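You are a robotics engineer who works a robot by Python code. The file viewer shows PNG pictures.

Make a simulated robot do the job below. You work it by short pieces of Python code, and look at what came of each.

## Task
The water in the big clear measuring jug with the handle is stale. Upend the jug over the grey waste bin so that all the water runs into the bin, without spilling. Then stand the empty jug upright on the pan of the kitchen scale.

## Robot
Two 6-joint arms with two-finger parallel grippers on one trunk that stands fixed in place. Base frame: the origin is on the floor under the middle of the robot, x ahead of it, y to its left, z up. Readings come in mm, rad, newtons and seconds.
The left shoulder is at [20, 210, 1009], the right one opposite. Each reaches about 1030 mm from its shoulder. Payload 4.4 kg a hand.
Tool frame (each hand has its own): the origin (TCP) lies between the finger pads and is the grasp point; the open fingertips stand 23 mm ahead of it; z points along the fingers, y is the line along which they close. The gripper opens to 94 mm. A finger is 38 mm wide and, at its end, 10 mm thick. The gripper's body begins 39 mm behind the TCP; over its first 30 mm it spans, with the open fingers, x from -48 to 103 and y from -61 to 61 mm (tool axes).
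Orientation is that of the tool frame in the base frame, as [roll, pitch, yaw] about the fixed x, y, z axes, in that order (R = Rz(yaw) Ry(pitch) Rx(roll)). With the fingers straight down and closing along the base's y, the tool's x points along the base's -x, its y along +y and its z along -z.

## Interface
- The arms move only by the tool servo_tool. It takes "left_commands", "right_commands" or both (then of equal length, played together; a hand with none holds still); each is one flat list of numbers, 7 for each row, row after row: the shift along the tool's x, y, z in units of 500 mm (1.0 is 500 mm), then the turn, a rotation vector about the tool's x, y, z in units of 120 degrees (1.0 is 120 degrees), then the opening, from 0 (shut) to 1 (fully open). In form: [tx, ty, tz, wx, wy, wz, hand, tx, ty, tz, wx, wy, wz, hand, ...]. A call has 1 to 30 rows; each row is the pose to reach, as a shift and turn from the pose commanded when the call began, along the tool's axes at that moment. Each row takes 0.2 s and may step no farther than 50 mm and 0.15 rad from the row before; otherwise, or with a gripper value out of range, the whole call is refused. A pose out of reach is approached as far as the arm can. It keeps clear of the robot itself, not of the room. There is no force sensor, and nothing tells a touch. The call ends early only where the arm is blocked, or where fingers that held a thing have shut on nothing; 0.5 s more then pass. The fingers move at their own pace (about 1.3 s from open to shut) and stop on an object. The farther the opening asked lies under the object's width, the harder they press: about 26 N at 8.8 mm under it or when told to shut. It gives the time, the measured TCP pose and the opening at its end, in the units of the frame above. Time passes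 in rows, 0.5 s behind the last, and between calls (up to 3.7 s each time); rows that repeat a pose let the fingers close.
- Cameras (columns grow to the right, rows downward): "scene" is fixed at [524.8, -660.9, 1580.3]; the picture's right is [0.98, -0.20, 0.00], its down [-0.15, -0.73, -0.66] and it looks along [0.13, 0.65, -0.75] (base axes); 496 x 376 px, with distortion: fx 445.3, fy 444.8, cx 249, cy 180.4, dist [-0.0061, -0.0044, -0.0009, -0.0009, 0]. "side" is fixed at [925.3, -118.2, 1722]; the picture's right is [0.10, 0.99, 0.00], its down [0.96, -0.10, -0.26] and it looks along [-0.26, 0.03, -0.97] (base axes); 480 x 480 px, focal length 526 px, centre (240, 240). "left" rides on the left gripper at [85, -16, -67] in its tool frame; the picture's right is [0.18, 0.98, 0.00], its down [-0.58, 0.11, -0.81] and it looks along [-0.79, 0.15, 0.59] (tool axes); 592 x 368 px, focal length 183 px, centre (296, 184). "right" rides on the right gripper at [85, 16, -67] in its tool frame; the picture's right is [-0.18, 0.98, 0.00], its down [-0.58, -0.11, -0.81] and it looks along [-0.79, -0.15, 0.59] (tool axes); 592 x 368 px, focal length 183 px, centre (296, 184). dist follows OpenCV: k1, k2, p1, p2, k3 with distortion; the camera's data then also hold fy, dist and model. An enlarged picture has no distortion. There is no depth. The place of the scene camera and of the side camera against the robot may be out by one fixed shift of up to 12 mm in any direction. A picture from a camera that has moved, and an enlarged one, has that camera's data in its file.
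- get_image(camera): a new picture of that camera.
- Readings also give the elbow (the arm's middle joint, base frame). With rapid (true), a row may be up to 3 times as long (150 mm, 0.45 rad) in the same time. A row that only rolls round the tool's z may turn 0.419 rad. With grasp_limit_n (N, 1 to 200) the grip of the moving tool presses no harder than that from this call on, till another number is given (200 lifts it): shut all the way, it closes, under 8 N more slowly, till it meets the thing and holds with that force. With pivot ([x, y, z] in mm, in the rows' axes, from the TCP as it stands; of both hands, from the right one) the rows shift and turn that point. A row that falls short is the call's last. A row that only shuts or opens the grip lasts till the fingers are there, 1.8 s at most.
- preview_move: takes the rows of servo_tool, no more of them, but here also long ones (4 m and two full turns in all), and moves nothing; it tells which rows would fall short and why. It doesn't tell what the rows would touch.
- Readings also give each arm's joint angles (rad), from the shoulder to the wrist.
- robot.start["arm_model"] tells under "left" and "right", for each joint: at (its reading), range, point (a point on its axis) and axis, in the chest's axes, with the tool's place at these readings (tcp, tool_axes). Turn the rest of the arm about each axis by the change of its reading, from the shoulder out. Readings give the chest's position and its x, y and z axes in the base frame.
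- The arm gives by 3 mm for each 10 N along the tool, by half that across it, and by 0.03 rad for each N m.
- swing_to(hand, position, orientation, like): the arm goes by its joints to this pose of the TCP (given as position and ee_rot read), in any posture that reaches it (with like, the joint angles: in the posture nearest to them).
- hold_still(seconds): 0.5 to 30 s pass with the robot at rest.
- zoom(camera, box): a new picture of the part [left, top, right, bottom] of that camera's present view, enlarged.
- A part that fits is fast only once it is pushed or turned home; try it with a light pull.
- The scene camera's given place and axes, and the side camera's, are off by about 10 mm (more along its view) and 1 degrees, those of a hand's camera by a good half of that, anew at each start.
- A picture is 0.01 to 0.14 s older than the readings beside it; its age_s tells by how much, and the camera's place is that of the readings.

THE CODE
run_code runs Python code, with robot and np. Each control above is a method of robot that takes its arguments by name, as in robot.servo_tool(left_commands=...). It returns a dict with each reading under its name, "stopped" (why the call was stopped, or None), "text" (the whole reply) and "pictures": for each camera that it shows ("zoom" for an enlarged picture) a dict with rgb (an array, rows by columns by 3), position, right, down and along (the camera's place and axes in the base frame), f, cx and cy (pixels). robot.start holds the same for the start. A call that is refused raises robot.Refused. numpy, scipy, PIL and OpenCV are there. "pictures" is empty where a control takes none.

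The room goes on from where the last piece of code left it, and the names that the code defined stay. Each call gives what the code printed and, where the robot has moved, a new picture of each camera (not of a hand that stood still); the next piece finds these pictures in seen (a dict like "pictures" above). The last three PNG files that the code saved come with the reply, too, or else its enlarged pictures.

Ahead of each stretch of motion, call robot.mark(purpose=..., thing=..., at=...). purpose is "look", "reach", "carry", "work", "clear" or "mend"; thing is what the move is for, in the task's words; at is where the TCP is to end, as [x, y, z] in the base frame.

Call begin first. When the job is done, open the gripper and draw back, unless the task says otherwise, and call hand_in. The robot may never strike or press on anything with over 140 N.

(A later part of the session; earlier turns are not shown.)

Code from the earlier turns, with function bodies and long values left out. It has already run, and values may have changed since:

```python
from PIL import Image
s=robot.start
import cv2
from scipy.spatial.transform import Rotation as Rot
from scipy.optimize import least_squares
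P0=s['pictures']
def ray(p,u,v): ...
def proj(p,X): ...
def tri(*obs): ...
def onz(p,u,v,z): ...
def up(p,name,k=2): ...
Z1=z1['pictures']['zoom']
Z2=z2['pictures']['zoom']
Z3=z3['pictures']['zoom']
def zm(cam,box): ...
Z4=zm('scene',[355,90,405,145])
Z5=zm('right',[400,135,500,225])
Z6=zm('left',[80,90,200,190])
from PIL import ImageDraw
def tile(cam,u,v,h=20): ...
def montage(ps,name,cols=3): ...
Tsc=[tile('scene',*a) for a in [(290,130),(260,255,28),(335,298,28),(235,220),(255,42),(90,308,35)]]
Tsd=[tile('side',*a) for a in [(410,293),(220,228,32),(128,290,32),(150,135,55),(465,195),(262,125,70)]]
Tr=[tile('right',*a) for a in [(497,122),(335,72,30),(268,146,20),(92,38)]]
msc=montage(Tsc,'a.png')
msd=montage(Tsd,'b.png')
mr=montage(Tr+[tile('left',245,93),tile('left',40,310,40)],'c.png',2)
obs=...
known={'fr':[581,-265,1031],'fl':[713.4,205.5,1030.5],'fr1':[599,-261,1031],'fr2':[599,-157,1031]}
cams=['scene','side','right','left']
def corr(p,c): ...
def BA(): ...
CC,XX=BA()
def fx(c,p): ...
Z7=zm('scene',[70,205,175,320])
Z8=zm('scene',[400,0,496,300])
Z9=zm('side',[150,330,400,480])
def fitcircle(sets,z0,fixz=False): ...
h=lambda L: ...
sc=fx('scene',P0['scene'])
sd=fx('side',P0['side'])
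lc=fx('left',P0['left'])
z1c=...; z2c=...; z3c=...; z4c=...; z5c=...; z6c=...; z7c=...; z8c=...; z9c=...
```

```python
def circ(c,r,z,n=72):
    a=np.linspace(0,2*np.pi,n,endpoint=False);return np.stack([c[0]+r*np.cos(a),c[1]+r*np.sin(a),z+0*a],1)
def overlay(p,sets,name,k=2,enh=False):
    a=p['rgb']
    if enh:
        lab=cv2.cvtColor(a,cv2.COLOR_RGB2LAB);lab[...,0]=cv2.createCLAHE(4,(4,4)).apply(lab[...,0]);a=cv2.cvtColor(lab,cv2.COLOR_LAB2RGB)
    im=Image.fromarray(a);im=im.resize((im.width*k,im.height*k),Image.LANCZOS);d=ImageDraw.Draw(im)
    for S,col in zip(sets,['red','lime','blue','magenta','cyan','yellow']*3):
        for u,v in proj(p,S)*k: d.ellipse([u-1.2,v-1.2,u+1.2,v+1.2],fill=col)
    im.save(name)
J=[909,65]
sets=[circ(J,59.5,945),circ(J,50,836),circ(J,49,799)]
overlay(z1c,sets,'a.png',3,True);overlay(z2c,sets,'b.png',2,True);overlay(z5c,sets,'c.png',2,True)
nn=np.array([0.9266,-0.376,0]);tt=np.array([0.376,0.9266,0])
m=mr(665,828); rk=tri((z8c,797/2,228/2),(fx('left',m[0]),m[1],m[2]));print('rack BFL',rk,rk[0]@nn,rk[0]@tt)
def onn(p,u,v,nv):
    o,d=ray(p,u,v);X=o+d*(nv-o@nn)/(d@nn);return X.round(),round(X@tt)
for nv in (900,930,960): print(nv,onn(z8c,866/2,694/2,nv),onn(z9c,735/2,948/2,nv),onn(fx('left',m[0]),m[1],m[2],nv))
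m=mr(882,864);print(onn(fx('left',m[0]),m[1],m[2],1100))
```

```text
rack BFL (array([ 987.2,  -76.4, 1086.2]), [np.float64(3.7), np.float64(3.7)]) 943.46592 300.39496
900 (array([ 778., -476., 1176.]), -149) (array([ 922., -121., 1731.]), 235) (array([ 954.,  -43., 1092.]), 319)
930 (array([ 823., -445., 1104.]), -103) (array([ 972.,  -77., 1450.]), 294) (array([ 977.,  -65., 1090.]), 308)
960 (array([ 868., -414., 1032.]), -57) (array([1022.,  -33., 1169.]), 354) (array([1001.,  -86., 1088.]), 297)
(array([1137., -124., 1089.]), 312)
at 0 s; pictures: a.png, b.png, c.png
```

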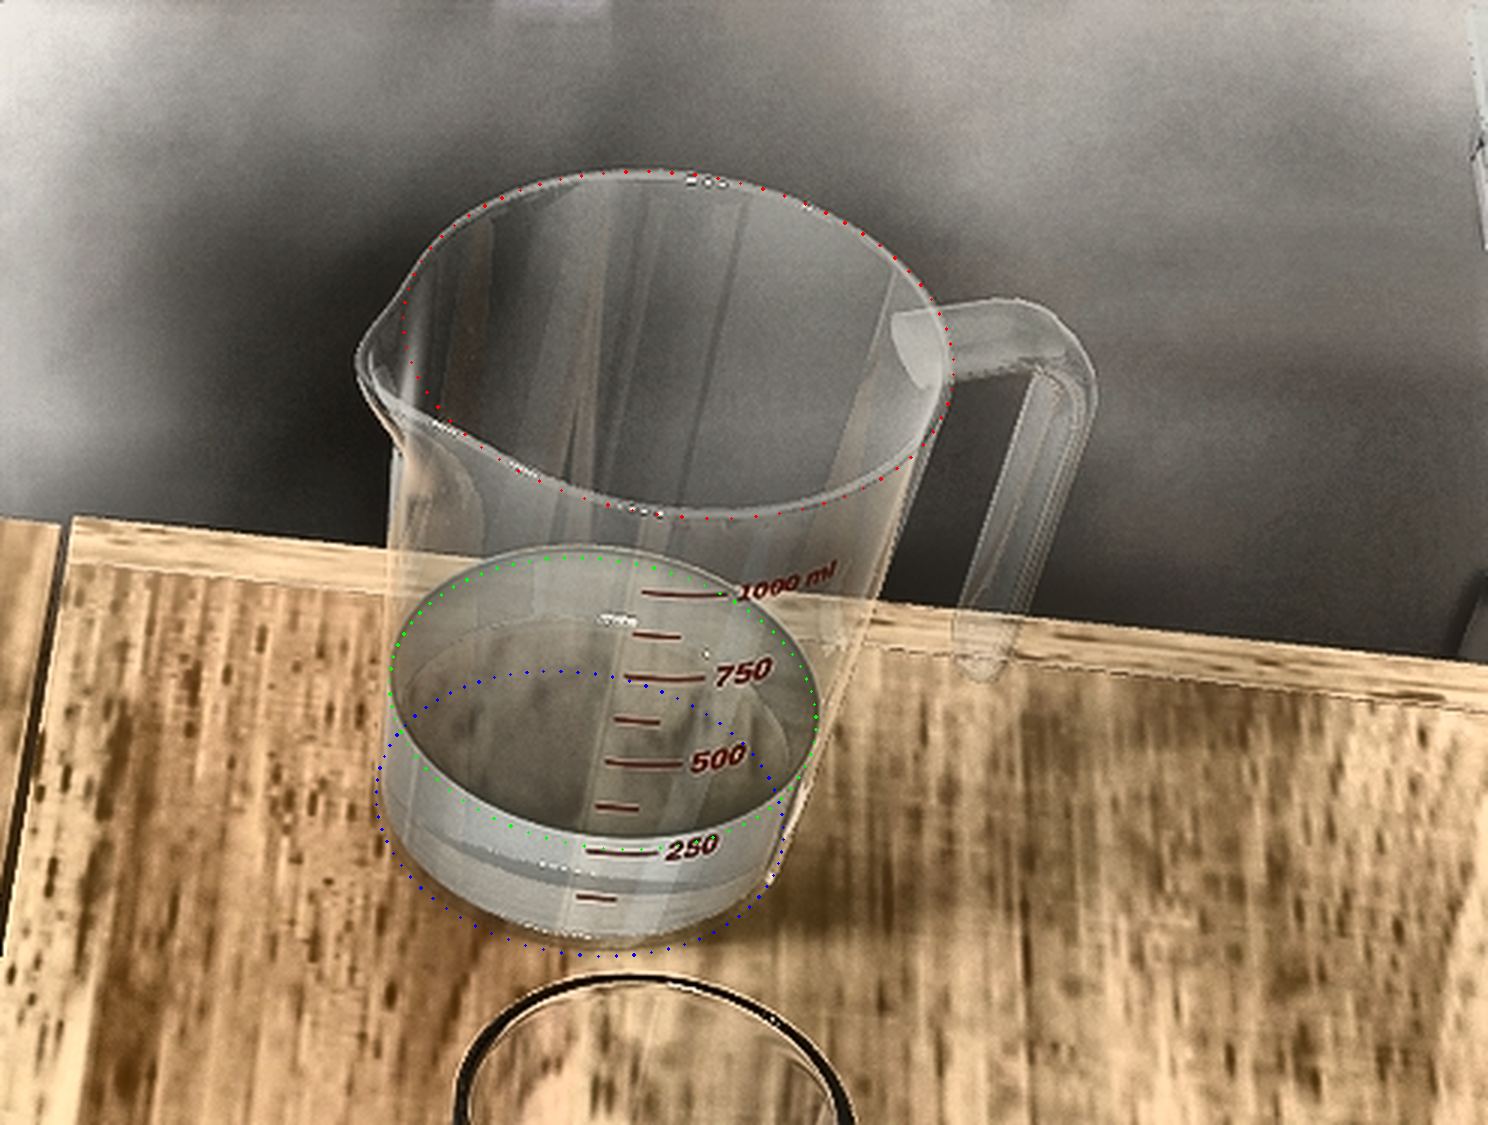

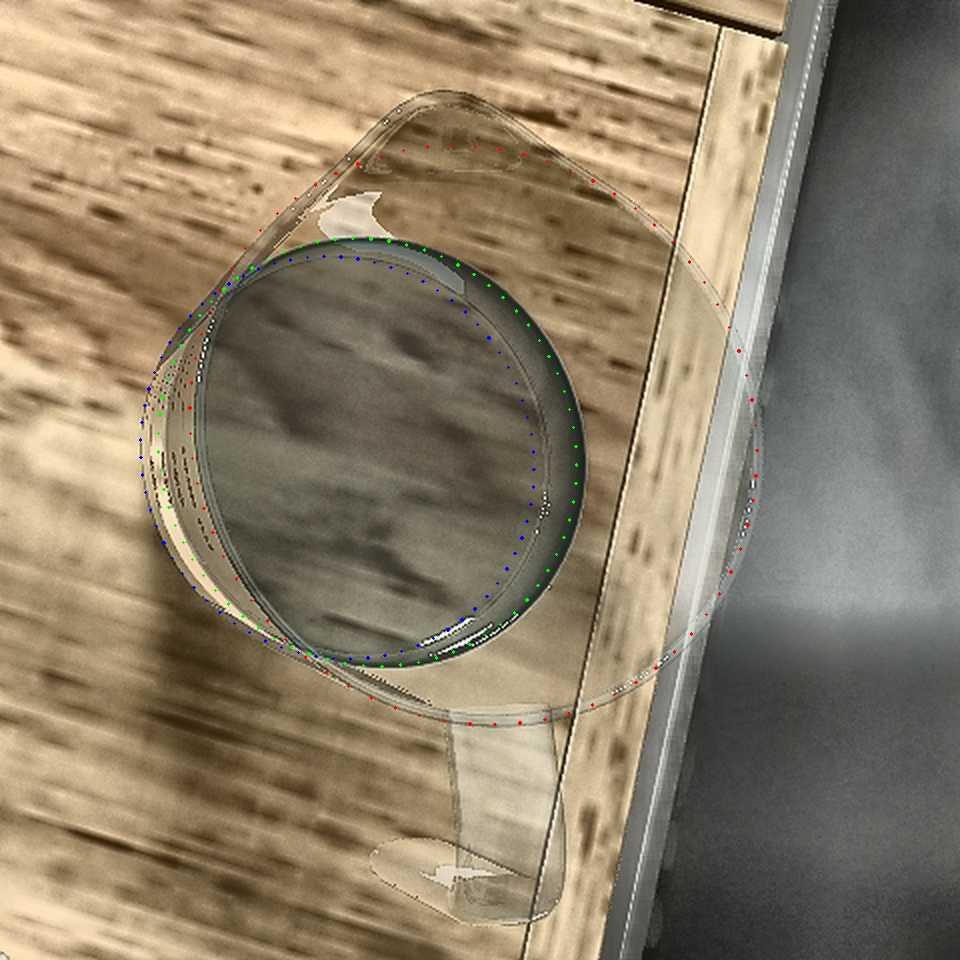

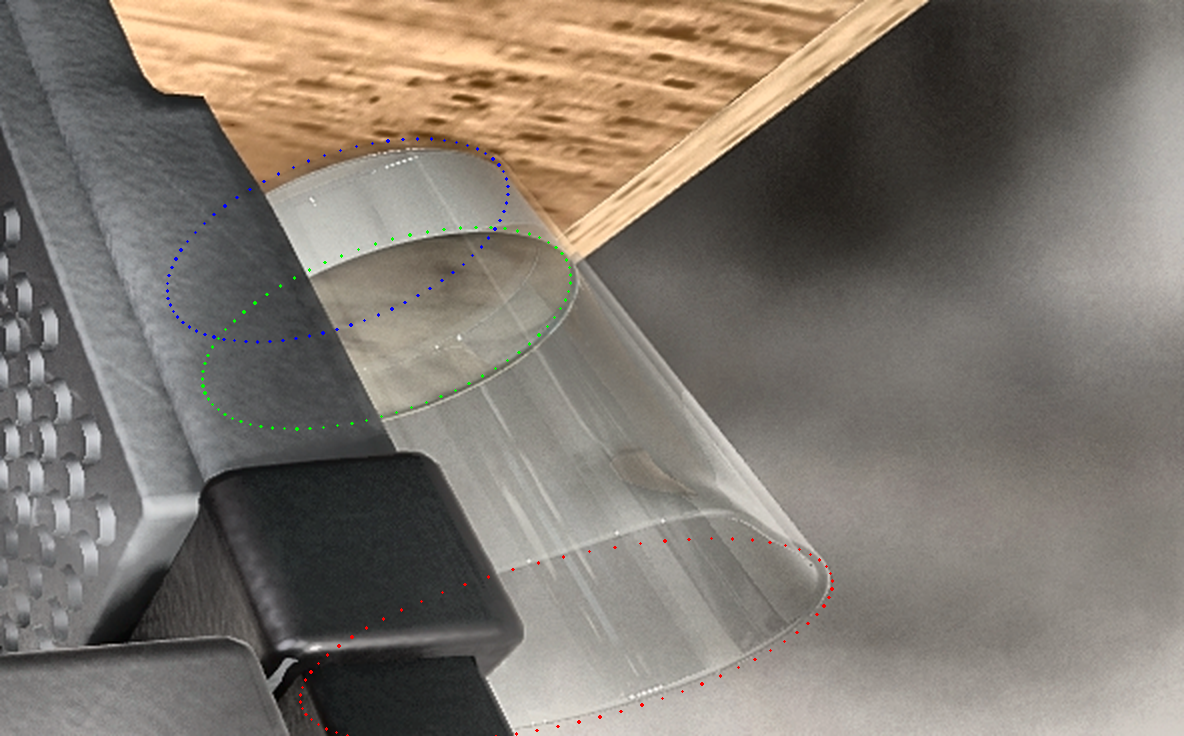

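```python
AM=s['arm_model'];CH=np.array(s['chest position'])
IDX=[0,1,3,4,5,6]
def rotm(a,t):
    K=np.array([[0,-a[2],a[1]],[a[2],0,-a[0]],[-a[1],a[0],0]]);return np.eye(3)+np.sin(t)*K+(1-np.cos(t))*K@K
MM={}
for hd in AM:
    m=AM[hd];A=np.array(m['axis'],float)[IDX];A/=np.linalg.norm(A,axis=1)[:,None]
    MM[hd]=dict(at=np.array(m['at'])[IDX],rng=np.array(m['range'])[IDX],P=np.array(m['point'],float)[IDX],A=A,tcp=np.array(m['tcp']),R=Rot.from_matrix(np.array(m['tool_axes']).T).as_matrix())
def fk(hd,q):
    m=MM[hd];R=np.eye(3);t=CH.copy();ps=[];ax=[]
    for i in range(6):
        ps.append(R@m['P'][i]+t);ax.append(R@m['A'][i])
        Ri=rotm(m['A'][i],q[i]-m['at'][i]);t=t+R@(m['P'][i]-Ri@m['P'][i]);R=R@Ri
    return R@m['tcp']+t,R@m['R'],np.array(ps),np.array(ax)
def ik(hd,p,R,q0,n=60,lim=True):
    q=np.array(q0,float);m=MM[hd]
    for _ in range(n):
        pp,RR,ps,ax=fk(hd,q)
        e=np.r_[(p-pp)/300,Rot.from_matrix(R@RR.T).as_rotvec()]
        if np.linalg.norm(e)<2e-4:break
        Jm=np.vstack([np.cross(ax,pp-ps).T/300,ax.T])
        dq=np.linalg.solve(Jm.T@Jm+1e-4*np.eye(6),Jm.T@e);dq*=min(1,0.3/np.abs(dq).max())
        q=q+dq
        if lim:q=np.clip(q,m['rng'][:,0],m['rng'][:,1])
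    return q,np.linalg.norm(e)*300
Rz=lambda d:rotm([0,0,1],np.radians(d));Ry=lambda d:rotm([0,1,0],np.radians(d));Rx=lambda d:rotm([1,0,0],np.radians(d))
DOWN=np.diag([-1.,1,-1])
# jug frame: origin base centre, +x to the handle, z up
JP=np.array([909,66.5,800.]);JYAW=-3
def rimgrip(az=90,tilt=25,depth=15):
    R=Rz(az-90)@Rx(-4)@Ry(-tilt)@DOWN
    return Rz(az-90)@np.array([0,55.0,144-depth]),R
def sidegrip(pitch=0,yaw=0,hz=88,ahead=6):
    # tool z along jug -y, tool x (camera) down or up
    R=np.stack([[0,0,1.],[-1,0,0],[0,-1,0]],1)
    assert np.linalg.det(R)>0
    R=Rz(yaw)@Rx(pitch)@R
    return np.array([96,0,hz])-ahead*R[:,2],R
def tool(jp,jR,g): return jp+jR@g[0],jR@g[1]
qL=np.array(s['left_joint angles'])[IDX];qR=np.array(s['right_joint angles'])[IDX]
for az in (80,90):
  for tilt in (20,25,30):
    q=qL
    for yaw,jp in((-3,JP),(40,JP+[-12,0,10]),(80,JP+[-25,0,0])):
        q,e=ik('left',*tool(jp,Rz(yaw),rimgrip(az,tilt)),q);print(az,tilt,yaw,q,round(e,1))
for flip in (0,1):
  for pitch in (0,15,30):
    p,R=tool(JP+[-25,0,0],Rz(80),sidegrip(pitch));R=R@Rz(180*flip)
    sols=set()
    for k in range(12):
        q0=qL.copy();q0[3:]=np.random.uniform(-2,2,3);q,e=ik('left',p,R,q0)
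        if e<1:sols.add(tuple(q.round(2).tolist()))
    print(flip,pitch,sols)
```

```text
80 20 -3 [-0.188  1.381  0.321 -0.268  1.163 -0.013] 12.4
80 20 40 [-0.247  1.124  0.979 -0.678  0.913  1.113] 0.0
80 20 80 [-0.311  1.158  0.998 -0.763  1.139  1.898] 0.0
80 25 -3 [-0.185  1.276  0.572 -0.294  0.935  0.033] 0.0
80 25 40 [-0.247  1.094  1.086 -0.828  0.824  1.251] 0.0
80 25 80 [-0.319  1.162  1.028 -0.862  1.151  1.968] 0.0
80 30 -3 [-0.181  1.205  0.751 -0.329  0.743  0.078] 0.0
80 30 40 [-0.244  1.07   1.181 -1.004  0.757  1.412] 0.0
80 30 80 [-0.325  1.169  1.054 -0.957  1.172  2.033] 0.0
90 20 -3 [-0.198  1.288  0.554 -0.364  1.028  0.243] 0.0
90 20 40 [-0.262  1.125  0.996 -0.726  0.959  1.328] 0.0
90 20 80 [-0.325  1.2    0.914 -0.735  1.238  2.036] 0.0
90 25 -3 [-0.196  1.207  0.758 -0.43   0.829  0.319] 0.0
90 25 40 [-0.265  1.103  1.087 -0.869  0.897  1.455] 0.0
90 25 80 [-0.334  1.212  0.924 -0.819  1.268  2.083] 0.0
90 30 -3 [-0.193  1.155  0.906 -0.522  0.66   0.414] 0.0
90 30 40 [-0.265  1.086  1.166 -1.025  0.856  1.594] 0.0
90 30 80 [-0.341  1.228  0.93  -0.899  1.304  2.126] 0.0
0 0 {(-0.06, 1.15, 1.38, -0.13, -0.9, 2.87), (0.13, 1.15, 1.27, 2.74, 0.83, -0.09)}
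0 15 {(0.1, 1.09, 1.28, 2.8, 0.52, -0.11), (-0.09, 1.09, 1.35, 0.03, -0.56, 2.76)}
0 30 {(-0.06, 1.06, 1.1, 1.06, -0.1, 1.73), (-0.06, 1.06, 1.1, 1.05, -0.1, 1.73)}
1 0 {(-0.06, 1.15, 1.38, -0.13, -0.9, -0.27)}
1 15 {(-0.09, 1.09, 1.35, 0.03, -0.56, -0.38)}
1 30 {(-0.06, 1.06, 1.1, 1.06, -0.1, -1.41), (-0.06, 1.06, 1.1, 1.06, -0.1, -1.42)}
at 0 s; pictures: none, as the robot has not moved
```

```python
BIN=np.array([238.5,292,267.]);LIP=np.array([-72,0,144.])
SC=910*nn+20*tt+[0,0,818]
print('scale',SC,'post',onz(sd,75,172,0),onz(sd,75,172,0)@tt,onz(sd,75,172,0)@nn)
G=sidegrip(0)
qg=np.array([-0.06,1.15,1.38,-0.13,-0.9,2.87])
def show(tag,p,R,q,hd='left'):
    q,e=ik(hd,p,R,q,lim=False);ps=fk(hd,q)[2]
    print(tag,q.round(2),round(e,1),'tcp',p.round(),'wrist',ps[4].round(),'elbow',ps[2].round(),'t',round(ps[2]@tt));return q
for yaw in (60,70,80,90,100): show(f'grasp {yaw}',*tool(JP+[-15,0,0],Rz(yaw),G),qg)
for yaw in (70,85,100,110): show(f'scale {yaw}',*tool(SC,Rz(yaw),G),qg)
def pourpose(yaw,th,lip):
    R=Rz(yaw)@Ry(-th);return np.array(lip)-R@LIP,R
for yaw in (195,210,225):
    q=qg
    for u in np.linspace(0,1,8):
        q,e=ik('left',*tool(np.array([600,80,800])*(1-u)+np.array([330,230,400])*u,Rz(80+(yaw-80)*u),G),q,lim=False)
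    for th,z in ((0,480),(40,380),(65,335),(90,320),(120,330),(150,360),(175,400)):
        q=show(f'pour {yaw} {th}',*tool(*pourpose(yaw,th,[BIN[0],BIN[1],z]),G),q)
for p in ([400,-380,1150],[430,-400,1100],[380,-330,1150]): show('R',np.array(p,float),DOWN,qR,'right')
```

```text
scale [ 850.726 -323.628  818.   ] post [ 156.  -634.4    0. ] -529.17904 383.084
grasp 60 [ 0.02  1.23  1.2  -0.74 -0.81  3.3 ] 0.0 tcp [937. 153. 888.] wrist [783. 241. 888.] elbow [ 474.  261. 1116.] t 420
grasp 70 [-0.02  1.19  1.29 -0.42 -0.83  3.07] 0.0 tcp [921. 159. 888.] wrist [755. 219. 888.] elbow [ 469.  249. 1140.] t 407
grasp 80 [-0.06  1.16  1.34 -0.13 -0.87  2.87] 0.0 tcp [905. 162. 888.] wrist [730. 193. 888.] elbow [ 465.  234. 1157.] t 392
grasp 90 [-0.11  1.15  1.36  0.13 -0.95  2.71] 0.1 tcp [888. 162. 888.] wrist [711. 162. 888.] elbow [ 462.  218. 1167.] t 376
grasp 100 [-0.15  1.16  1.36  0.37 -1.04  2.59] 0.0 tcp [871. 160. 888.] wrist [697. 129. 888.] elbow [ 460.  200. 1172.] t 358
scale 70 [-0.52  1.48  0.81  0.34 -0.63  2.56] 0.0 tcp [ 878. -231.  906.] wrist [ 712. -171.  906.] elbow [ 427.   -9. 1092.] t 152
scale 85 [-0.58  1.48  0.8   0.71 -0.81  2.27] 0.0 tcp [ 853. -227.  906.] wrist [ 677. -212.  906.] elbow [ 414.  -28. 1099.] t 130
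scale 100 [-0.62  1.52  0.7   0.98 -1.02  2.08] 0.0 tcp [ 828. -230.  906.] wrist [ 654. -261.  906.] elbow [ 401.  -53. 1085.] t 101
scale 110 [-0.65  1.59  0.57  1.12 -1.16  1.95] 0.0 tcp [ 812. -235.  906.] wrist [ 646. -296.  906.] elbow [ 391.  -73. 1061.] t 79
pour 195 0 [ 0.57  2.19  1.54  1.53 -2.01  3.87] 0.0 tcp [ 78. 243. 424.] wrist [124.  72. 424.] elbow [320. 286. 655.] t 386
pour 195 40 [ 0.54  2.16  1.61  1.57 -1.99  3.21] 0.0 tcp [ 81. 244. 445.] wrist [127.  73. 445.] elbow [335. 286. 668.] t 390
pour 195 65 [ 0.45  2.07  1.65  1.62 -1.95  2.72] 0.0 tcp [122. 255. 464.] wrist [168.  84. 464.] elbow [371. 280. 705.] t 399
pour 195 90 [ 0.37  1.95  1.67  1.65 -1.91  2.17] 0.0 tcp [186. 272. 488.] wrist [232. 101. 488.] elbow [412. 280. 759.] t 414
pour 195 120 [ 0.31  1.82  1.6   1.63 -1.9   1.43] 0.0 tcp [274. 295. 503.] wrist [320. 124. 504.] elbow [442. 285. 816.] t 430
pour 195 150 [ 0.3   1.78  1.42  1.57 -1.91  0.68] 0.0 tcp [354. 317. 492.] wrist [399. 146. 493.] elbow [449. 286. 833.] t 434
pour 195 175 [ 0.3   1.81  1.25  1.52 -1.91  0.1 ] 0.0 tcp [397. 328. 470.] wrist [443. 157. 471.] elbow [445. 282. 821.] t 428
pour 210 0 [ 0.4   2.15  1.48  1.84 -1.77  3.82] 0.0 tcp [ 96. 203. 424.] wrist [185.  50. 424.] elbow [360. 247. 686.] t 364
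pour 210 40 [ 0.38  2.11  1.55  1.87 -1.75  3.15] 0.0 tcp [ 99. 204. 445.] wrist [187.  51. 445.] elbow [373. 247. 701.] t 369
pour 210 65 [ 0.37  2.02  1.59  1.87 -1.76  2.66] 0.0 tcp [136. 226. 464.] wrist [225.  73. 464.] elbow [396. 265. 732.] t 394
pour 210 90 [ 0.37  1.9   1.61  1.85 -1.79  2.12] 0.0 tcp [193. 259. 488.] wrist [282. 106. 488.] elbow [422. 291. 778.] t 428
pour 210 120 [ 0.38  1.77  1.54  1.79 -1.84  1.4 ] 0.0 tcp [272. 305. 503.] wrist [361. 151. 504.] elbow [439. 320. 826.] t 461
pour 210 150 [ 0.39  1.74  1.36  1.71 -1.88  0.66] 0.0 tcp [343. 346. 492.] wrist [432. 192. 493.] elbow [440. 333. 837.] t 474
pour 210 175 [ 0.41  1.77  1.19  1.65 -1.89  0.08] 0.0 tcp [382. 368. 470.] wrist [471. 215. 471.] elbow [433. 332. 821.] t 471
pour 225 0 [ 0.34  2.09  1.42  2.1  -1.63  3.73] 0.0 tcp [124. 169. 424.] wrist [249.  44. 424.] elbow [383. 240. 712.] t 366
pour 225 40 [ 0.32  2.05  1.5   2.12 -1.61  3.05] 0.0 tcp [126. 171. 445.] wrist [251.  46. 445.] elbow [395. 242. 728.] t 373
pour 225 65 [ 0.36  1.97  1.53  2.08 -1.65  2.58] 0.0 tcp [157. 202. 464.] wrist [282.  77. 464.] elbow [410. 272. 754.] t 406
pour 225 90 [ 0.4   1.85  1.56  2.03 -1.7   2.07] 0.0 tcp [203. 248. 488.] wrist [328. 123. 488.] elbow [424. 314. 793.] t 450
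pour 225 120 [ 0.45  1.73  1.49  1.95 -1.79  1.38] 0.0 tcp [268. 313. 503.] wrist [393. 188. 504.] elbow [430. 358. 833.] t 493
pour 225 150 [ 0.5   1.7   1.31  1.86 -1.85  0.65] 0.0 tcp [326. 371. 492.] wrist [451. 246. 493.] elbow [424. 380. 838.] t 512
pour 225 175 [ 0.52  1.74  1.14  1.79 -1.88  0.07] 0.0 tcp [358. 403. 470.] wrist [483. 278. 471.] elbow [415. 383. 821.] t 510
R [-0.04 -0.05  2.1  -0.39  1.13  0.21] 0.0 tcp [ 400. -380. 1150.] wrist [ 400. -380. 1327.] elbow [  38. -369. 1449.] t -328
R [ 0.06  0.06  2.1  -0.42  1.01  0.17] 0.0 tcp [ 430. -400. 1100.] wrist [ 430. -400. 1277.] elbow [  87. -372. 1443.] t -312
R [-0.17 -0.09  2.19 -0.38  1.13  0.35] 0.0 tcp [ 380. -330. 1150.] wrist [ 380. -330. 1327.] elbow [  20. -370. 1449.] t -335
at 0 s; pictures: none, as the robot has not moved
```

```python
from scipy.spatial.transform import Slerp
from scipy.interpolate import PchipInterpolator, BSpline
def pose_of(r,hd): return np.array(r[hd+'_position'],float),Rot.from_euler('xyz',r[hd+'_ee_rot']).as_matrix()
CMD={hd:pose_of(s,hd) for hd in('left','right')};LAST=s
def ss(x): x=np.clip(x,0,1);return x*x*(3-2*x)
def bez(P,u):
    P=[np.array(p,float) for p in P]
    while len(P)>1:P=[a*(1-u)+b*u for a,b in zip(P,P[1:])]
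    return P[0]
def slerp(A,B,u): return A@Rot.from_rotvec(u*Rot.from_matrix(A.T@B).as_rotvec()).as_matrix()
def prof(n,a=0.3):
    t=(np.arange(n)+0.5)/n;v=np.minimum(1,np.minimum(t,1-t)/a);return np.cumsum(v)/v.sum()
def rows(hd,path):
    p0,R0=CMD[hd];out=[]
    for p,R,g in path: out+=list(R0.T@(p-p0)/500)+list(Rot.from_matrix(R0.T@R).as_rotvec()/np.radians(120))+[g]
    return [float(x) for x in out]
def check(hd,path,q=None,start=None,every=3):
    q=np.array(LAST[hd+'_joint angles'])[IDX] if q is None else q
    pp,RR=CMD[hd] if start is None else start[:2];ms=mr_=mq=0
    for i,(p,R,g) in enumerate(path):
        q2,e=ik(hd,p,R,q,lim=False);mq=max(mq,np.abs(q2-q).max());q=q2;_,_,ps,ax=fk(hd,q)
        ms=max(ms,np.linalg.norm(p-pp));mr_=max(mr_,Rot.from_matrix(RR.T@R).magnitude());pp,RR=p,R
        mg=min((q-MM[hd]['rng'][:,0]).min(),(MM[hd]['rng'][:,1]-q).min())
        if i%every==0 or i==len(path)-1 or mg<0.05 or e>1: print(i,q.round(2),'e',round(e,1),'mg',round(mg,2),'tcp',p.round(),'wr',ps[4].round(),'el',ps[2].round(),'t',round(ps[2]@tt),'a5z',round(ax[4][2],2))
    print('max step',round(ms,1),round(mr_,3),'joint',round(mq,2));return q
def go(left=None,right=None,**kw):
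    global LAST
    a={}
    if left:a['left_commands']=rows('left',left)
    if right:a['right_commands']=rows('right',right)
    r=robot.servo_tool(**a,**kw);LAST=r
    for hd,path in(('left',left),('right',right)):
        if path:
            CMD[hd]=path[-1][:2];p,R=pose_of(r,hd)
            print(hd,'at',p,'err',(p-CMD[hd][0]).round(1),np.degrees(Rot.from_matrix(R@CMD[hd][1].T).as_rotvec()).round(2),'w',r[hd+'_gripper_width'],r[hd+'_joint angles'])
    print('stopped',r['stopped'],'t',r['time'])
    if r['stopped']:print(r['text'])
    return r
RG=rimgrip(87,26,15)
pg,Rg=tool(JP,Rz(JYAW),RG)
p0,R0=CMD['left']
path1=[(bez([p0,pg-Rg[:,2]*125,pg-Rg[:,2]*85,pg],u),slerp(R0,Rg,ss(u/0.7)),1-0.55*ss(u/0.5)) for u in prof(16)]
q=check('left',path1)
JP2=JP+[-42,5,0];YAW2=108
def turn(u): return tool(JP+(JP2-JP)*ss((u-.08)/.84)+[0,0,13*ss(u/.12)*ss((1-u)/.14)],Rz(JYAW+(YAW2-JYAW)*ss((u-.08)/.84)),RG)
path2=[(*turn(u),0) for u in np.arange(1,29)/28]
q=check('left',path2,q,path1[-1])
G=sidegrip(12)
pa,Ra=path2[-1][:2];pb,Rb=tool(JP2,Rz(YAW2),G)
path3=[(bez([pa,pa-Ra[:,2]*130,pb-Rb[:,2]*220+[0,0,100],pb-Rb[:,2]*70],u),slerp(Ra,Rb,np.clip((u-.15)/.85,0,1)),.4) for u in prof(28,.2)]
q=check('left',path3,q,path2[-1],2)
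q=show('grasp',pb,Rb,q);qgr=q
for yaw in (210,225):
    q=qgr
    for u in np.linspace(0,1,8):
        q,e=ik('left',*tool(np.array([600,80,800])*(1-u)+np.array([330,230,400])*u,Rz(110+(yaw-110)*u),G),q,lim=False)
    for th,z in ((0,520),(40,390),(65,335),(90,320),(120,330),(150,360),(165,385)):
        q=show(f'pour {yaw} {th}',*tool(*pourpose(yaw,th,[BIN[0],BIN[1],z]),G),q)
q=show('scale',*tool(SC,Rz(98),G),qgr);print(fk('left',q)[3][4])
print(robot.preview_move(left_commands=rows('left',path1+path2[1::2]))['text'])
```

```text
0 [-0.14  0.7   1.33 -0.38  1.18  0.3 ] e 0.0 mg 0.83 tcp [ 717.  258. 1052.] wr [ 717.  258. 1229.] el [ 351.  280. 1334.] t 392 a5z -0.0
3 [-0.18  0.84  1.13 -0.37  1.21  0.3 ] e 0.0 mg 0.8 tcp [ 771.  213. 1046.] wr [ 762.  215. 1222.] el [ 388.  244. 1298.] t 372 a5z 0.0
6 [-0.22  0.95  1.   -0.39  1.    0.29] e 0.0 mg 0.96 tcp [ 840.  158. 1025.] wr [ 791.  170. 1195.] el [ 416.  210. 1260.] t 351 a5z 0.03
9 [-0.21  1.03  0.97 -0.43  0.78  0.3 ] e 0.0 mg 0.93 tcp [881. 133. 991.] wr [ 805.  152. 1149.] el [ 434.  196. 1230.] t 345 a5z 0.06
12 [-0.2   1.16  0.81 -0.41  0.8   0.26] e 0.0 mg 0.78 tcp [906. 123. 947.] wr [ 830.  143. 1106.] el [ 456.  179. 1179.] t 338 a5z 0.05
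15 [-0.19  1.21  0.74 -0.4   0.82  0.25] e 0.0 mg 0.71 tcp [915. 121. 929.] wr [ 839.  140. 1088.] el [ 464.  172. 1157.] t 334 a5z 0.04
max step 34.0 0.089 joint 0.1
0 [-0.19  1.21  0.74 -0.4   0.82  0.24] e 0.0 mg 0.71 tcp [915. 121. 932.] wr [ 839.  140. 1091.] el [ 464.  172. 1157.] t 334 a5z 0.04
3 [-0.2   1.19  0.76 -0.42  0.82  0.29] e 0.0 mg 0.73 tcp [912. 121. 942.] wr [ 836.  138. 1101.] el [ 461.  173. 1166.] t 334 a5z 0.06
6 [-0.21  1.14  0.92 -0.58  0.76  0.61] e 0.0 mg 0.89 tcp [899. 122. 942.] wr [ 821.  125. 1101.] el [ 452.  178. 1191.] t 335 a5z 0.19
9 [-0.23  1.09  1.08 -0.8   0.77  1.09] e 0.0 mg 0.97 tcp [877. 119. 942.] wr [ 801.   99. 1101.] el [ 442.  178. 1213.] t 331 a5z 0.36
12 [-0.27  1.08  1.14 -0.92  0.9   1.54] e 0.0 mg 0.98 tcp [854. 109. 942.] wr [ 789.   65. 1101.] el [ 437.  165. 1221.] t 317 a5z 0.44
15 [-0.31  1.12  1.09 -0.9   1.09  1.89] e 0.0 mg 0.91 tcp [833.  94. 942.] wr [ 789.   30. 1101.] el [ 438.  142. 1212.] t 296 a5z 0.44
18 [-0.34  1.19  0.95 -0.82  1.3   2.14] e 0.0 mg 0.71 tcp [821.  77. 942.] wr [ 800.    2. 1101.] el [ 443.  115. 1189.] t 274 a5z 0.41
21 [-0.36  1.27  0.78 -0.75  1.48  2.3 ] e 0.0 mg 0.53 tcp [815.  64. 942.] wr [ 814.  -14. 1101.] el [ 450.   93. 1158.] t 256 a5z 0.37
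24 [-0.36  1.33  0.65 -0.72  1.57  2.37] e 0.0 mg 0.43 tcp [814.  58. 940.] wr [ 823.  -20. 1099.] el [ 454.   81. 1134.] t 246 a5z 0.36
27 [-0.36  1.33  0.66 -0.72  1.56  2.38] e 0.0 mg 0.45 tcp [814.  57. 929.] wr [ 823.  -21. 1088.] el [ 455.   81. 1130.] t 246 a5z 0.35
max step 8.7 0.123 joint 0.17
0 [-0.36  1.34  0.66 -0.72  1.56  2.38] e 0.0 mg 0.44 tcp [814.  57. 930.] wr [ 823.  -21. 1089.] el [ 455.   80. 1129.] t 245 a5z 0.35
2 [-0.37  1.34  0.62 -0.71  1.59  2.37] e 0.0 mg 0.42 tcp [814.  52. 941.] wr [ 823.  -26. 1100.] el [ 454.   75. 1128.] t 240 a5z 0.36
4 [-0.39  1.33  0.6  -0.71  1.62  2.36] e 0.0 mg 0.38 tcp [810.  45. 960.] wr [ 820.  -33. 1119.] el [ 450.   71. 1135.] t 235 a5z 0.36
6 [-0.4   1.22  0.79 -0.69  1.51  2.49] e 0.0 mg 0.49 tcp [800.  40. 981.] wr [ 801.  -31. 1144.] el [ 437.   86. 1185.] t 244 a5z 0.33
8 [-0.41  1.06  1.08 -0.7   1.26  2.75] e 0.0 mg 0.25 tcp [785.  40. 997.] wr [ 763.  -14. 1164.] el [ 412.  117. 1249.] t 263 a5z 0.32
10 [-0.41  0.93  1.33 -0.78  1.02  3.04] e 0.0 mg -0.03 tcp [ 767.   46. 1006.] wr [ 721.    4. 1172.] el [ 386.  146. 1296.] t 281 a5z 0.35
11 [-0.4   0.87  1.45 -0.86  0.9   3.2 ] e 0.0 mg -0.2 tcp [ 758.   50. 1009.] wr [ 699.   14. 1172.] el [ 373.  161. 1314.] t 289 a5z 0.38
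12 [-0.39  0.82  1.57 -0.98  0.79  3.4 ] e 0.0 mg -0.39 tcp [ 749.   55. 1010.] wr [ 678.   23. 1169.] el [ 362.  176. 1328.] t 299 a5z 0.43
13 [-0.38  0.78  1.68 -1.13  0.7   3.62] e 0.0 mg -0.62 tcp [ 741.   60. 1009.] wr [ 657.   33. 1163.] el [ 353.  191. 1339.] t 310 a5z 0.49
14 [-0.35  0.74  1.78 -1.34  0.63  3.89] e 0.0 mg -0.89 tcp [ 733.   66. 1007.] wr [ 638.   42. 1155.] el [ 346.  207. 1347.] t 322 a5z 0.55
15 [-0.32  0.72  1.86 -1.58  0.59  4.18] e 0.0 mg -1.18 tcp [ 726.   73. 1004.] wr [ 620.   50. 1144.] el [ 342.  223. 1350.] t 335 a5z 0.6
16 [-0.28  0.7   1.92 -1.83  0.59  4.48] e 0.1 mg -1.47 tcp [721.  80. 999.] wr [ 604.   58. 1130.] el [ 341.  238. 1350.] t 349 a5z 0.61
17 [-0.24  0.7   1.96 -2.06  0.62  4.74] e 0.0 mg -1.74 tcp [718.  88. 993.] wr [ 590.   65. 1114.] el [ 344.  250. 1346.] t 361 a5z 0.6
18 [-0.2   0.71  1.99 -2.24  0.67  4.98] e 0.0 mg -1.98 tcp [716.  95. 985.] wr [ 580.   71. 1095.] el [ 349.  259. 1340.] t 371 a5z 0.57
19 [-0.17  0.73  2.01 -2.39  0.75  5.18] e 0.0 mg -2.17 tcp [717. 103. 976.] wr [ 573.   77. 1075.] el [ 357.  266. 1331.] t 380 a5z 0.54
20 [-0.14  0.76  2.01 -2.5   0.84  5.34] e 0.0 mg -2.34 tcp [720. 110. 965.] wr [ 569.   81. 1053.] el [ 367.  270. 1319.] t 388 a5z 0.5
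21 [-0.12  0.79  2.01 -2.58  0.93  5.48] e 0.0 mg -2.48 tcp [726. 118. 953.] wr [ 569.   84. 1028.] el [ 380.  272. 1304.] t 395 a5z 0.48
22 [-0.1   0.84  1.99 -2.63  1.02  5.6 ] e 0.0 mg -2.6 tcp [734. 125. 939.] wr [ 574.   86. 1003.] el [ 394.  273. 1285.] t 401 a5z 0.45
23 [-0.08  0.88  1.96 -2.67  1.1   5.69] e 0.0 mg -2.69 tcp [744. 131. 927.] wr [581.  87. 981.] el [ 407.  273. 1267.] t 406 a5z 0.44
24 [-0.07  0.92  1.92 -2.68  1.15  5.75] e 0.0 mg -2.75 tcp [753. 135. 917.] wr [589.  87. 964.] el [ 417.  271. 1252.] t 408 a5z 0.44
25 [-0.06  0.95  1.9  -2.69  1.19  5.79] e 0.0 mg -2.79 tcp [760. 138. 910.] wr [596.  87. 951.] el [ 424.  270. 1240.] t 410 a5z 0.43
26 [-0.05  0.97  1.88 -2.7   1.21  5.82] e 0.0 mg -2.82 tcp [765. 139. 905.] wr [600.  86. 943.] el [ 429.  269. 1232.] t 411 a5z 0.43
27 [-0.05  0.98  1.87 -2.7   1.21  5.82] e 0.0 mg -2.82 tcp [767. 140. 904.] wr [602.  86. 940.] el [ 430.  269. 1229.] t 411 a5z 0.43
max step 17.5 0.117 joint 0.29
grasp [-0.01  1.06  1.65 -2.72  1.08  5.78] 0.0 tcp [832. 161. 889.] wrist [667. 107. 926.] elbow [ 448.  274. 1191.] t 422
pour 210 0 [-0.01  2.    2.11 -1.18  1.21  7.33] 0.0 tcp [ 96. 203. 465.] wrist [182.  53. 502.] elbow [428. 127. 791.] t 279
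pour 210 40 [ 0.06  1.99  2.04 -1.08  1.21  6.55] 0.0 tcp [100. 205. 456.] wrist [206.  67. 484.] elbow [430. 156. 786.] t 306
pour 210 65 [ 0.14  1.92  1.99 -1.02  1.32  6.01] 0.0 tcp [137. 227. 464.] wrist [252.  93. 480.] elbow [441. 199. 799.] t 350
pour 210 90 [ 0.2   1.83  1.94 -0.96  1.48  5.47] 0.0 tcp [194. 260. 488.] wrist [312. 128. 488.] elbow [453. 239. 829.] t 392
pour 210 120 [ 0.27  1.76  1.81 -0.98  1.72  4.81] 0.0 tcp [273. 305. 503.] wrist [387. 171. 484.] elbow [456. 281. 848.] t 432
pour 210 150 [ 0.34  1.77  1.61 -1.11  1.93  4.14] 0.0 tcp [344. 346. 491.] wrist [446. 205. 460.] elbow [445. 305. 832.] t 450
pour 210 165 [ 0.37  1.79  1.53 -1.2   2.    3.81] 0.0 tcp [370. 361. 481.] wrist [464. 216. 446.] elbow [438. 312. 819.] t 454
pour 225 0 [-0.12  1.94  2.   -0.83  1.02  7.09] 0.0 tcp [124. 169. 465.] wrist [246.  47. 502.] elbow [439.  91. 832.] t 249
pour 225 40 [-0.03  1.94  1.93 -0.75  1.06  6.32] 0.0 tcp [127. 172. 456.] wrist [266.  66. 484.] elbow [442. 128. 820.] t 285
pour 225 65 [ 0.1   1.88  1.89 -0.75  1.21  5.84] 0.0 tcp [157. 203. 464.] wrist [303. 104. 480.] elbow [451. 190. 824.] t 346
pour 225 90 [ 0.21  1.79  1.85 -0.76  1.4   5.35] 0.0 tcp [204. 249. 488.] wrist [352. 153. 488.] elbow [458. 251. 844.] t 405
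pour 225 120 [ 0.32  1.72  1.73 -0.82  1.66  4.74] 0.0 tcp [269. 314. 503.] wrist [413. 214. 484.] elbow [453. 309. 855.] t 457
pour 225 150 [ 0.41  1.74  1.55 -0.96  1.88  4.1 ] 0.0 tcp [326. 371. 491.] wrist [462. 262. 460.] elbow [437. 341. 836.] t 480
pour 225 165 [ 0.44  1.76  1.47 -1.05  1.95  3.78] 0.0 tcp [347. 393. 481.] wrist [476. 277. 446.] elbow [428. 349. 822.] t 484
scale [-0.52  1.42  1.1  -2.25  0.99  5.46] 0.0 tcp [ 832. -229.  907.] wrist [ 660. -253.  944.] elbow [ 428.    3. 1114.] t 163
[ 0.246 -0.653  0.717]
every row is in reach
at 0 s; pictures: scene, side
```

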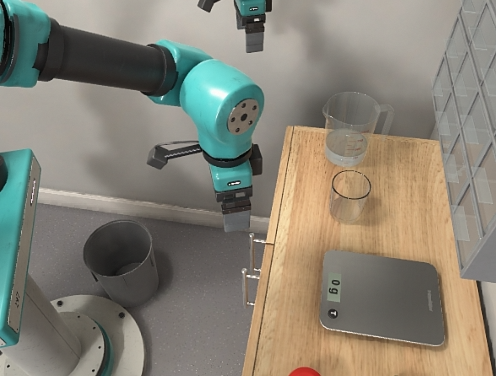

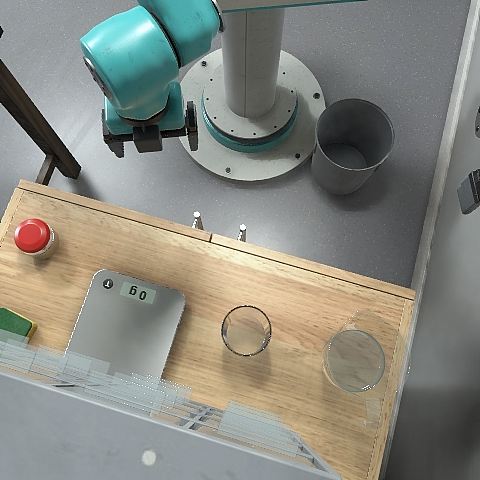

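```python
pL,RL=CMD['left']
for u,v in[(248,440),(888,478)]:
    o,d=ray(P0['left'],u/2,v/2);o=RL.T@(o-pL);d=RL.T@d;print('rail corner',(o+d*(-39-o[2])/d[2]).round(1))
robot.mark(purpose='reach',thing='measuring jug (rim)',at=pg.round().tolist())
r=go(left=path1)
A=zm('scene',[290,50,420,185]);B=zm('side',[300,290,460,440])
up(A,'a.png');up(B,'b.png')
```

```text
rail corner [ 13.4 -64.8 -39. ]
rail corner [ 17.8  63.5 -39. ]
left at [915.1 121.5 930.3] err [0.4 0.3 1.3] [-0.25  0.05 -0.12] w 42.5 [-0.19, 1.21, 0.0, 0.745, -0.394, 0.817, 0.239]
stopped None t 3.6
at 4 s; pictures: scene, left, side, a.png, b.png
```

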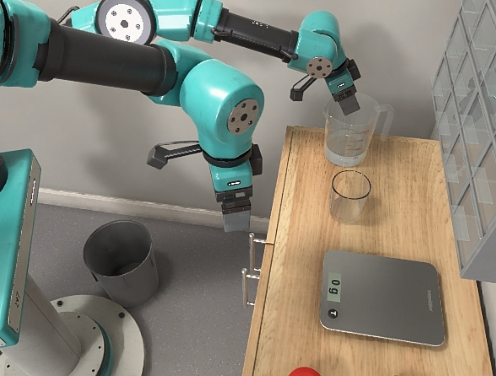

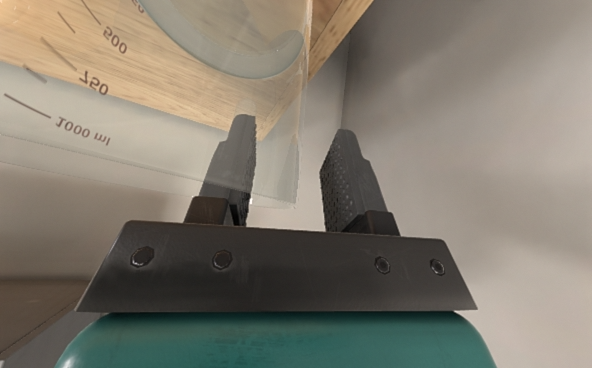

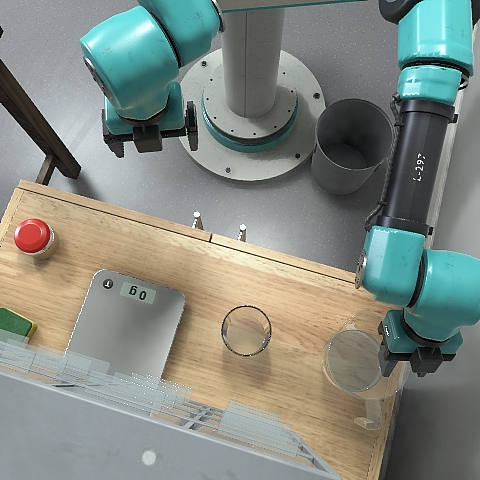

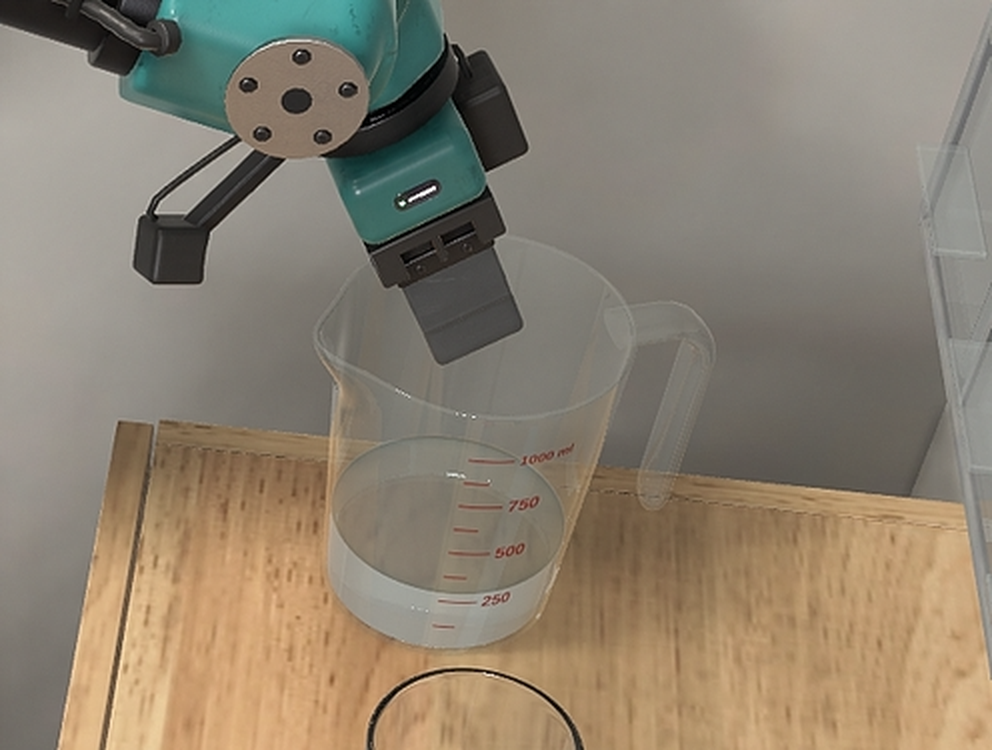

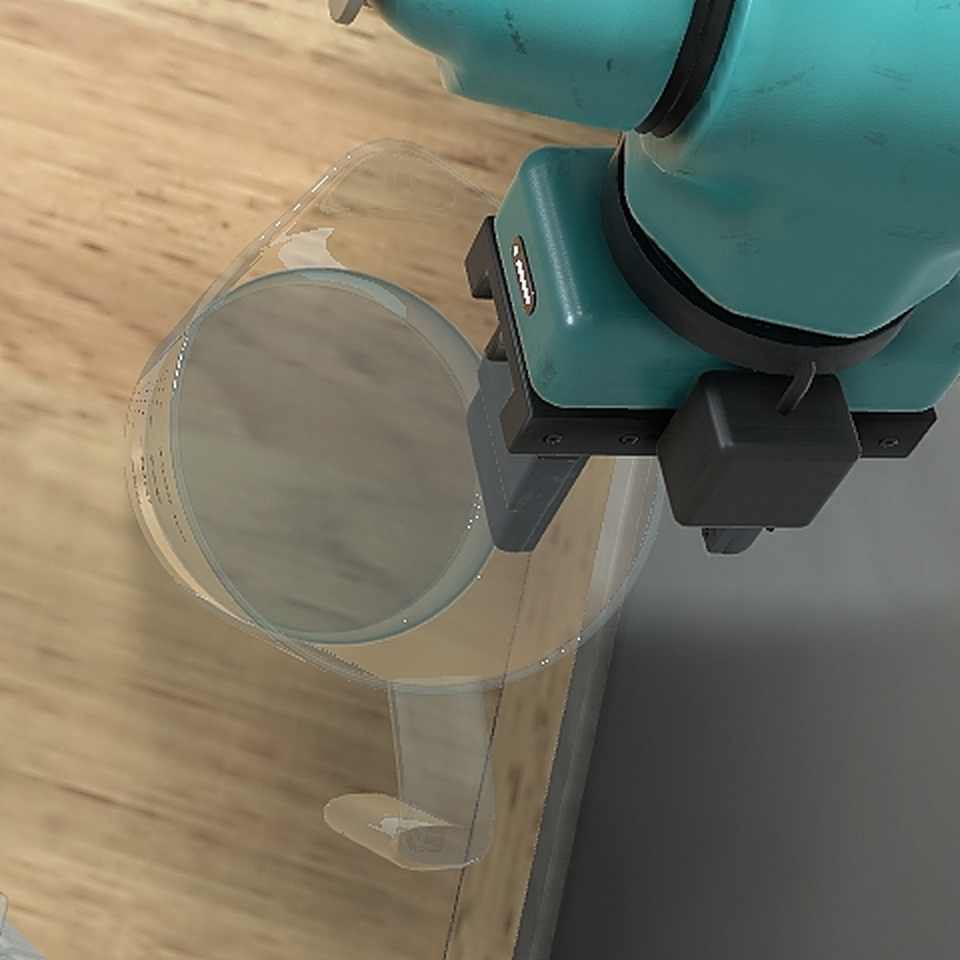

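```python
r=go(left=[(pg,Rg,0)])
JP2=JP+[-42,6,0];YAW2=112
def turn(u): return tool(JP+(JP2-JP)*ss((u-.12)/.88)+[0,0,14*ss(u/.2)],Rz(JYAW+(YAW2-JYAW)*ss((u-.12)/.88)),RG)
path2=[(*turn(u),0) for u in np.arange(1,26)/25]
q=check('left',path2,every=8)
if 1<r['left_gripper_width']<12:
    robot.mark(purpose='carry',thing='measuring jug (turn its handle into reach)',at=path2[-1][0].round().tolist())
    r=go(left=path2)
def jugsets(jp,jR):
    hd=np.array([[x,0,131] for x in range(60,86,5)]+[[96,0,z] for z in range(30,122,6)]+[LIP.tolist()],float)
    return [S@jR.T+jp for S in (circ([0,0],59.5,144),circ([0,0],50,38),circ([0,0],49,0),hd)]
A=fx('scene',zm('scene',[275,70,395,185]));B=fx('side',zm('side',[290,260,450,410]))
S=jugsets(JP2+[0,0,14],Rz(YAW2));overlay(A,S,'a.png');overlay(B,S,'b.png')
```

```text
left at [913.8 119.5 929.7] err [-0.9 -1.7  0.7] [-0.15  0.05 -0.18] w 10.9 [-0.192, 1.21, 0.0, 0.745, -0.394, 0.817, 0.241]
stopped None t 4.8
0 [-0.19  1.21  0.74 -0.4   0.82  0.25] e 0.0 mg 0.71 tcp [915. 121. 930.] wr [ 839.  140. 1089.] el [ 464.  172. 1157.] t 334 a5z 0.04
8 [-0.22  1.1   1.02 -0.71  0.75  0.88] e 0.0 mg 0.96 tcp [887. 121. 943.] wr [ 809.  111. 1102.] el [ 445.  179. 1205.] t 333 a5z 0.29
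16 [-0.33  1.15  1.02 -0.86  1.21  2.03] e 0.0 mg 0.8 tcp [827.  85. 943.] wr [ 795.   14. 1102.] el [ 441.  127. 1200.] t 283 a5z 0.42
24 [-0.36  1.38  0.52 -0.7   1.66  2.39] e 0.1 mg 0.35 tcp [815.  55. 943.] wr [ 830.  -22. 1102.] el [ 457.   70. 1109.] t 236 a5z 0.35
max step 9.5 0.136 joint 0.18
left at [814.7  53.9 943.9] err [-0.3 -0.7  0.9] [-0.41  0.01 -0.32] w 10.9 [-0.365, 1.375, 0.0, 0.532, -0.691, 1.651, 2.386]
stopped None t 10.1
at 10 s; pictures: scene, left, side, a.png, b.png
```

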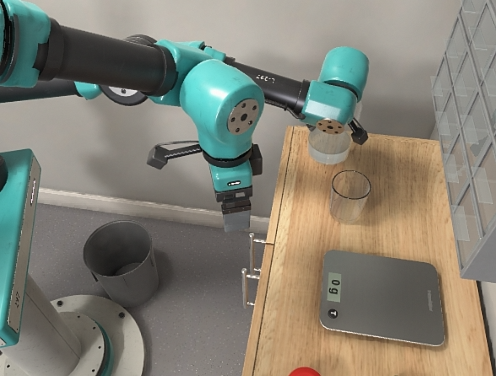

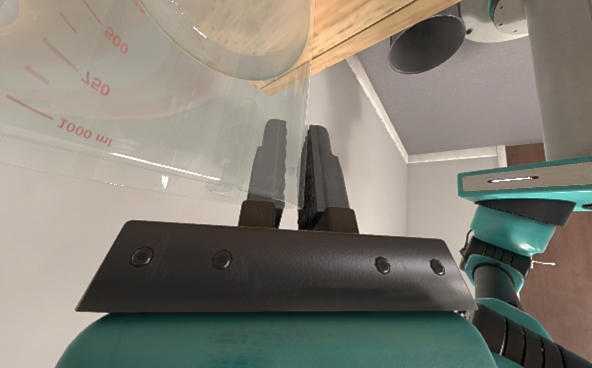

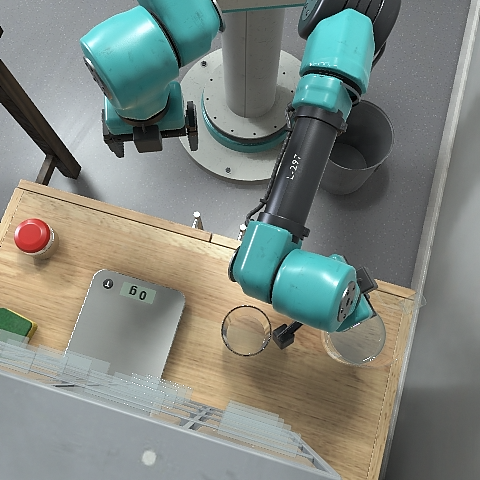

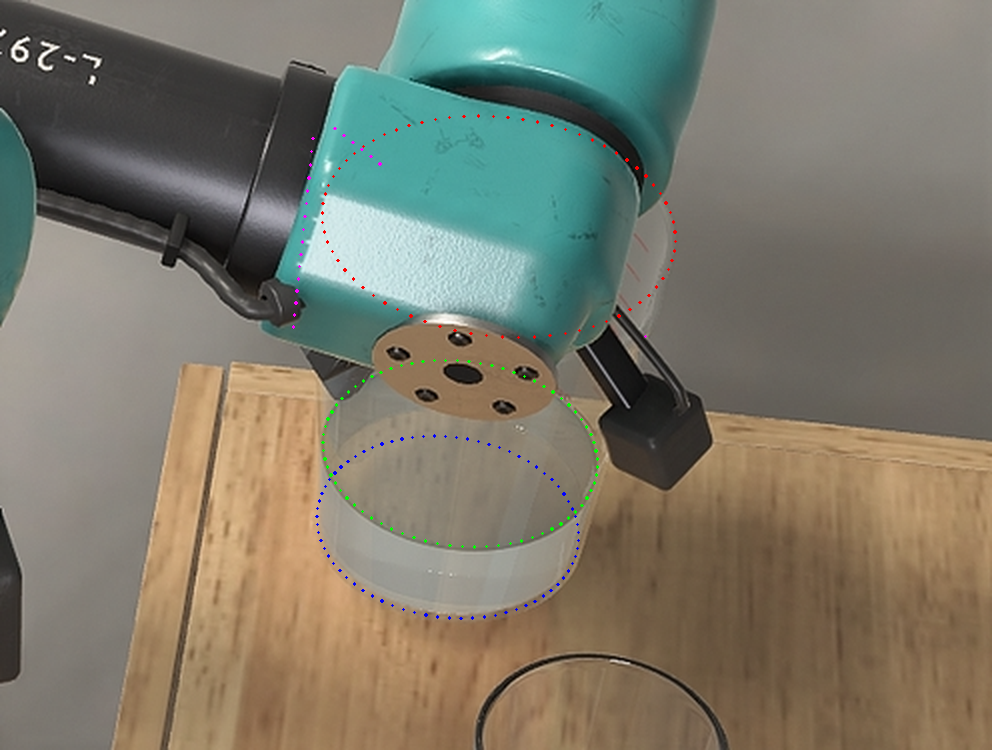

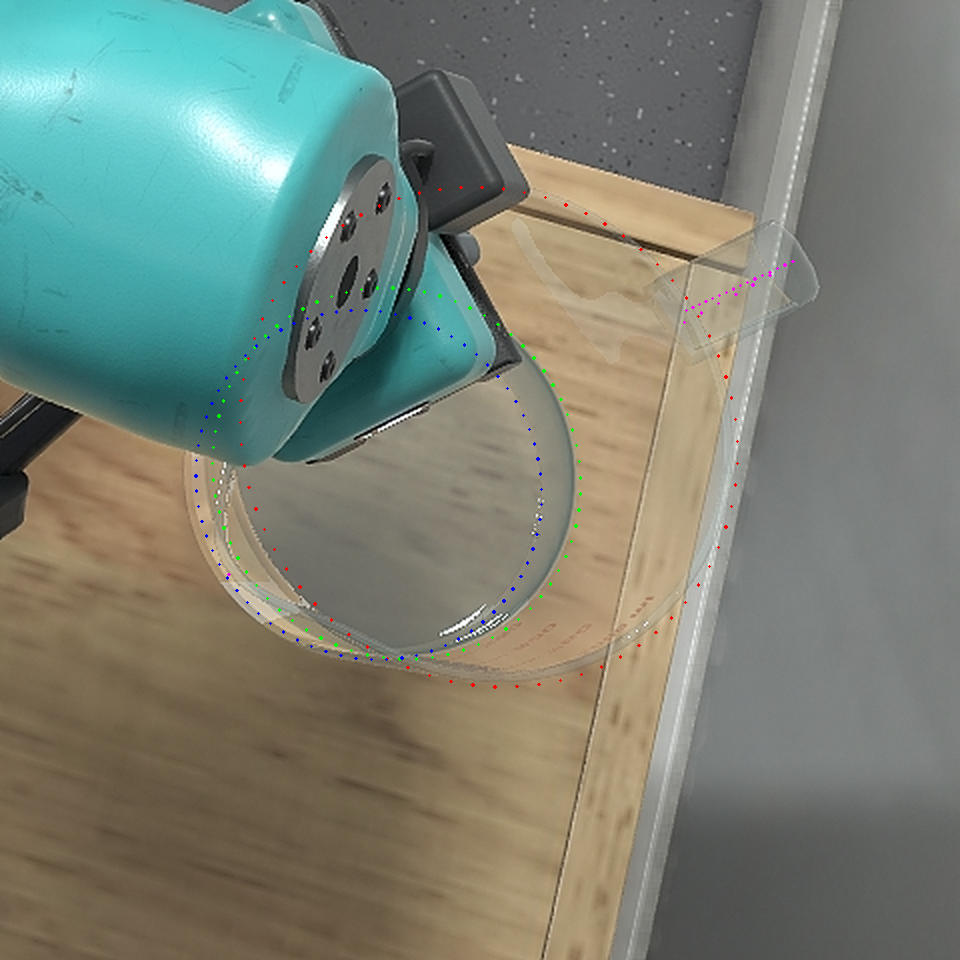

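```python
q=np.array(r['left_joint angles'])[IDX];_,_,ps,ax=fk('left',q)
for p,u,v in((A,463,373),(B,347,281)):
    o,d=ray(p,u/2,v/2);x,*_=np.linalg.lstsq(np.stack([ax[4],-d],1),o-ps[4],rcond=None);print('cap along axis5',x[0].round(),np.linalg.norm(ps[4]+x[0]*ax[4]-o-x[1]*d).round())
pa,Ra=tool(JP2,Rz(YAW2),RG);pt=CMD['left'][0]
robot.mark(purpose='carry',thing='measuring jug (turn its handle into reach)',at=pa.round().tolist())
r=go(left=[(pt+(pa+[0,0,-0.5]-pt)*u,Ra,0) for u in (0.3,0.7,0.92,1)])
robot.mark(purpose='clear',thing='measuring jug (rim)',at=pa.round().tolist())
r=go(left=[(*CMD['left'],0.4)])
A=fx('scene',zm('scene',[275,70,395,185]));B=fx('side',zm('side',[300,265,440,395]));C=fx('left',r['pictures']['left'])
S=jugsets(JP2,Rz(YAW2));overlay(A,S,'a.png',2,True);overlay(B,S,'b.png',2,True);overlay(C,S+[circ(BIN,119.7,267)],'c.png',2,True)
```

```text
cap along axis5 -109.0 0.0
cap along axis5 40.0 0.0
left at [814.2  55.1 929.9] err [-0.8  0.5  1.4] [ 0.08 -0.13 -0.01] w 10.9 [-0.36, 1.375, 0.0, 0.572, -0.698, 1.621, 2.414]
stopped None t 11.3
left at [814.2  53.  930.2] err [-0.8 -1.6  1.7] [ 0.08 -0.13 -0.01] w 38.0 [-0.36, 1.386, 0.0, 0.55, -0.698, 1.632, 2.407]
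stopped None t 12.0
Traceback (most recent call last):
  File "code13", line 10, in <module>
    A=fx('scene',zm('scene',[275,70,395,185]));B=fx('side',zm('side',[300,265,440,395]));C=fx('left',r['pictures']['left'])
                                                                                                     ~~~~~~~~~~~~~^^^^^^^^
KeyError: 'left'
at 12 s; pictures: scene, left, side, 042_zoom.png, 043_zoom.png
```

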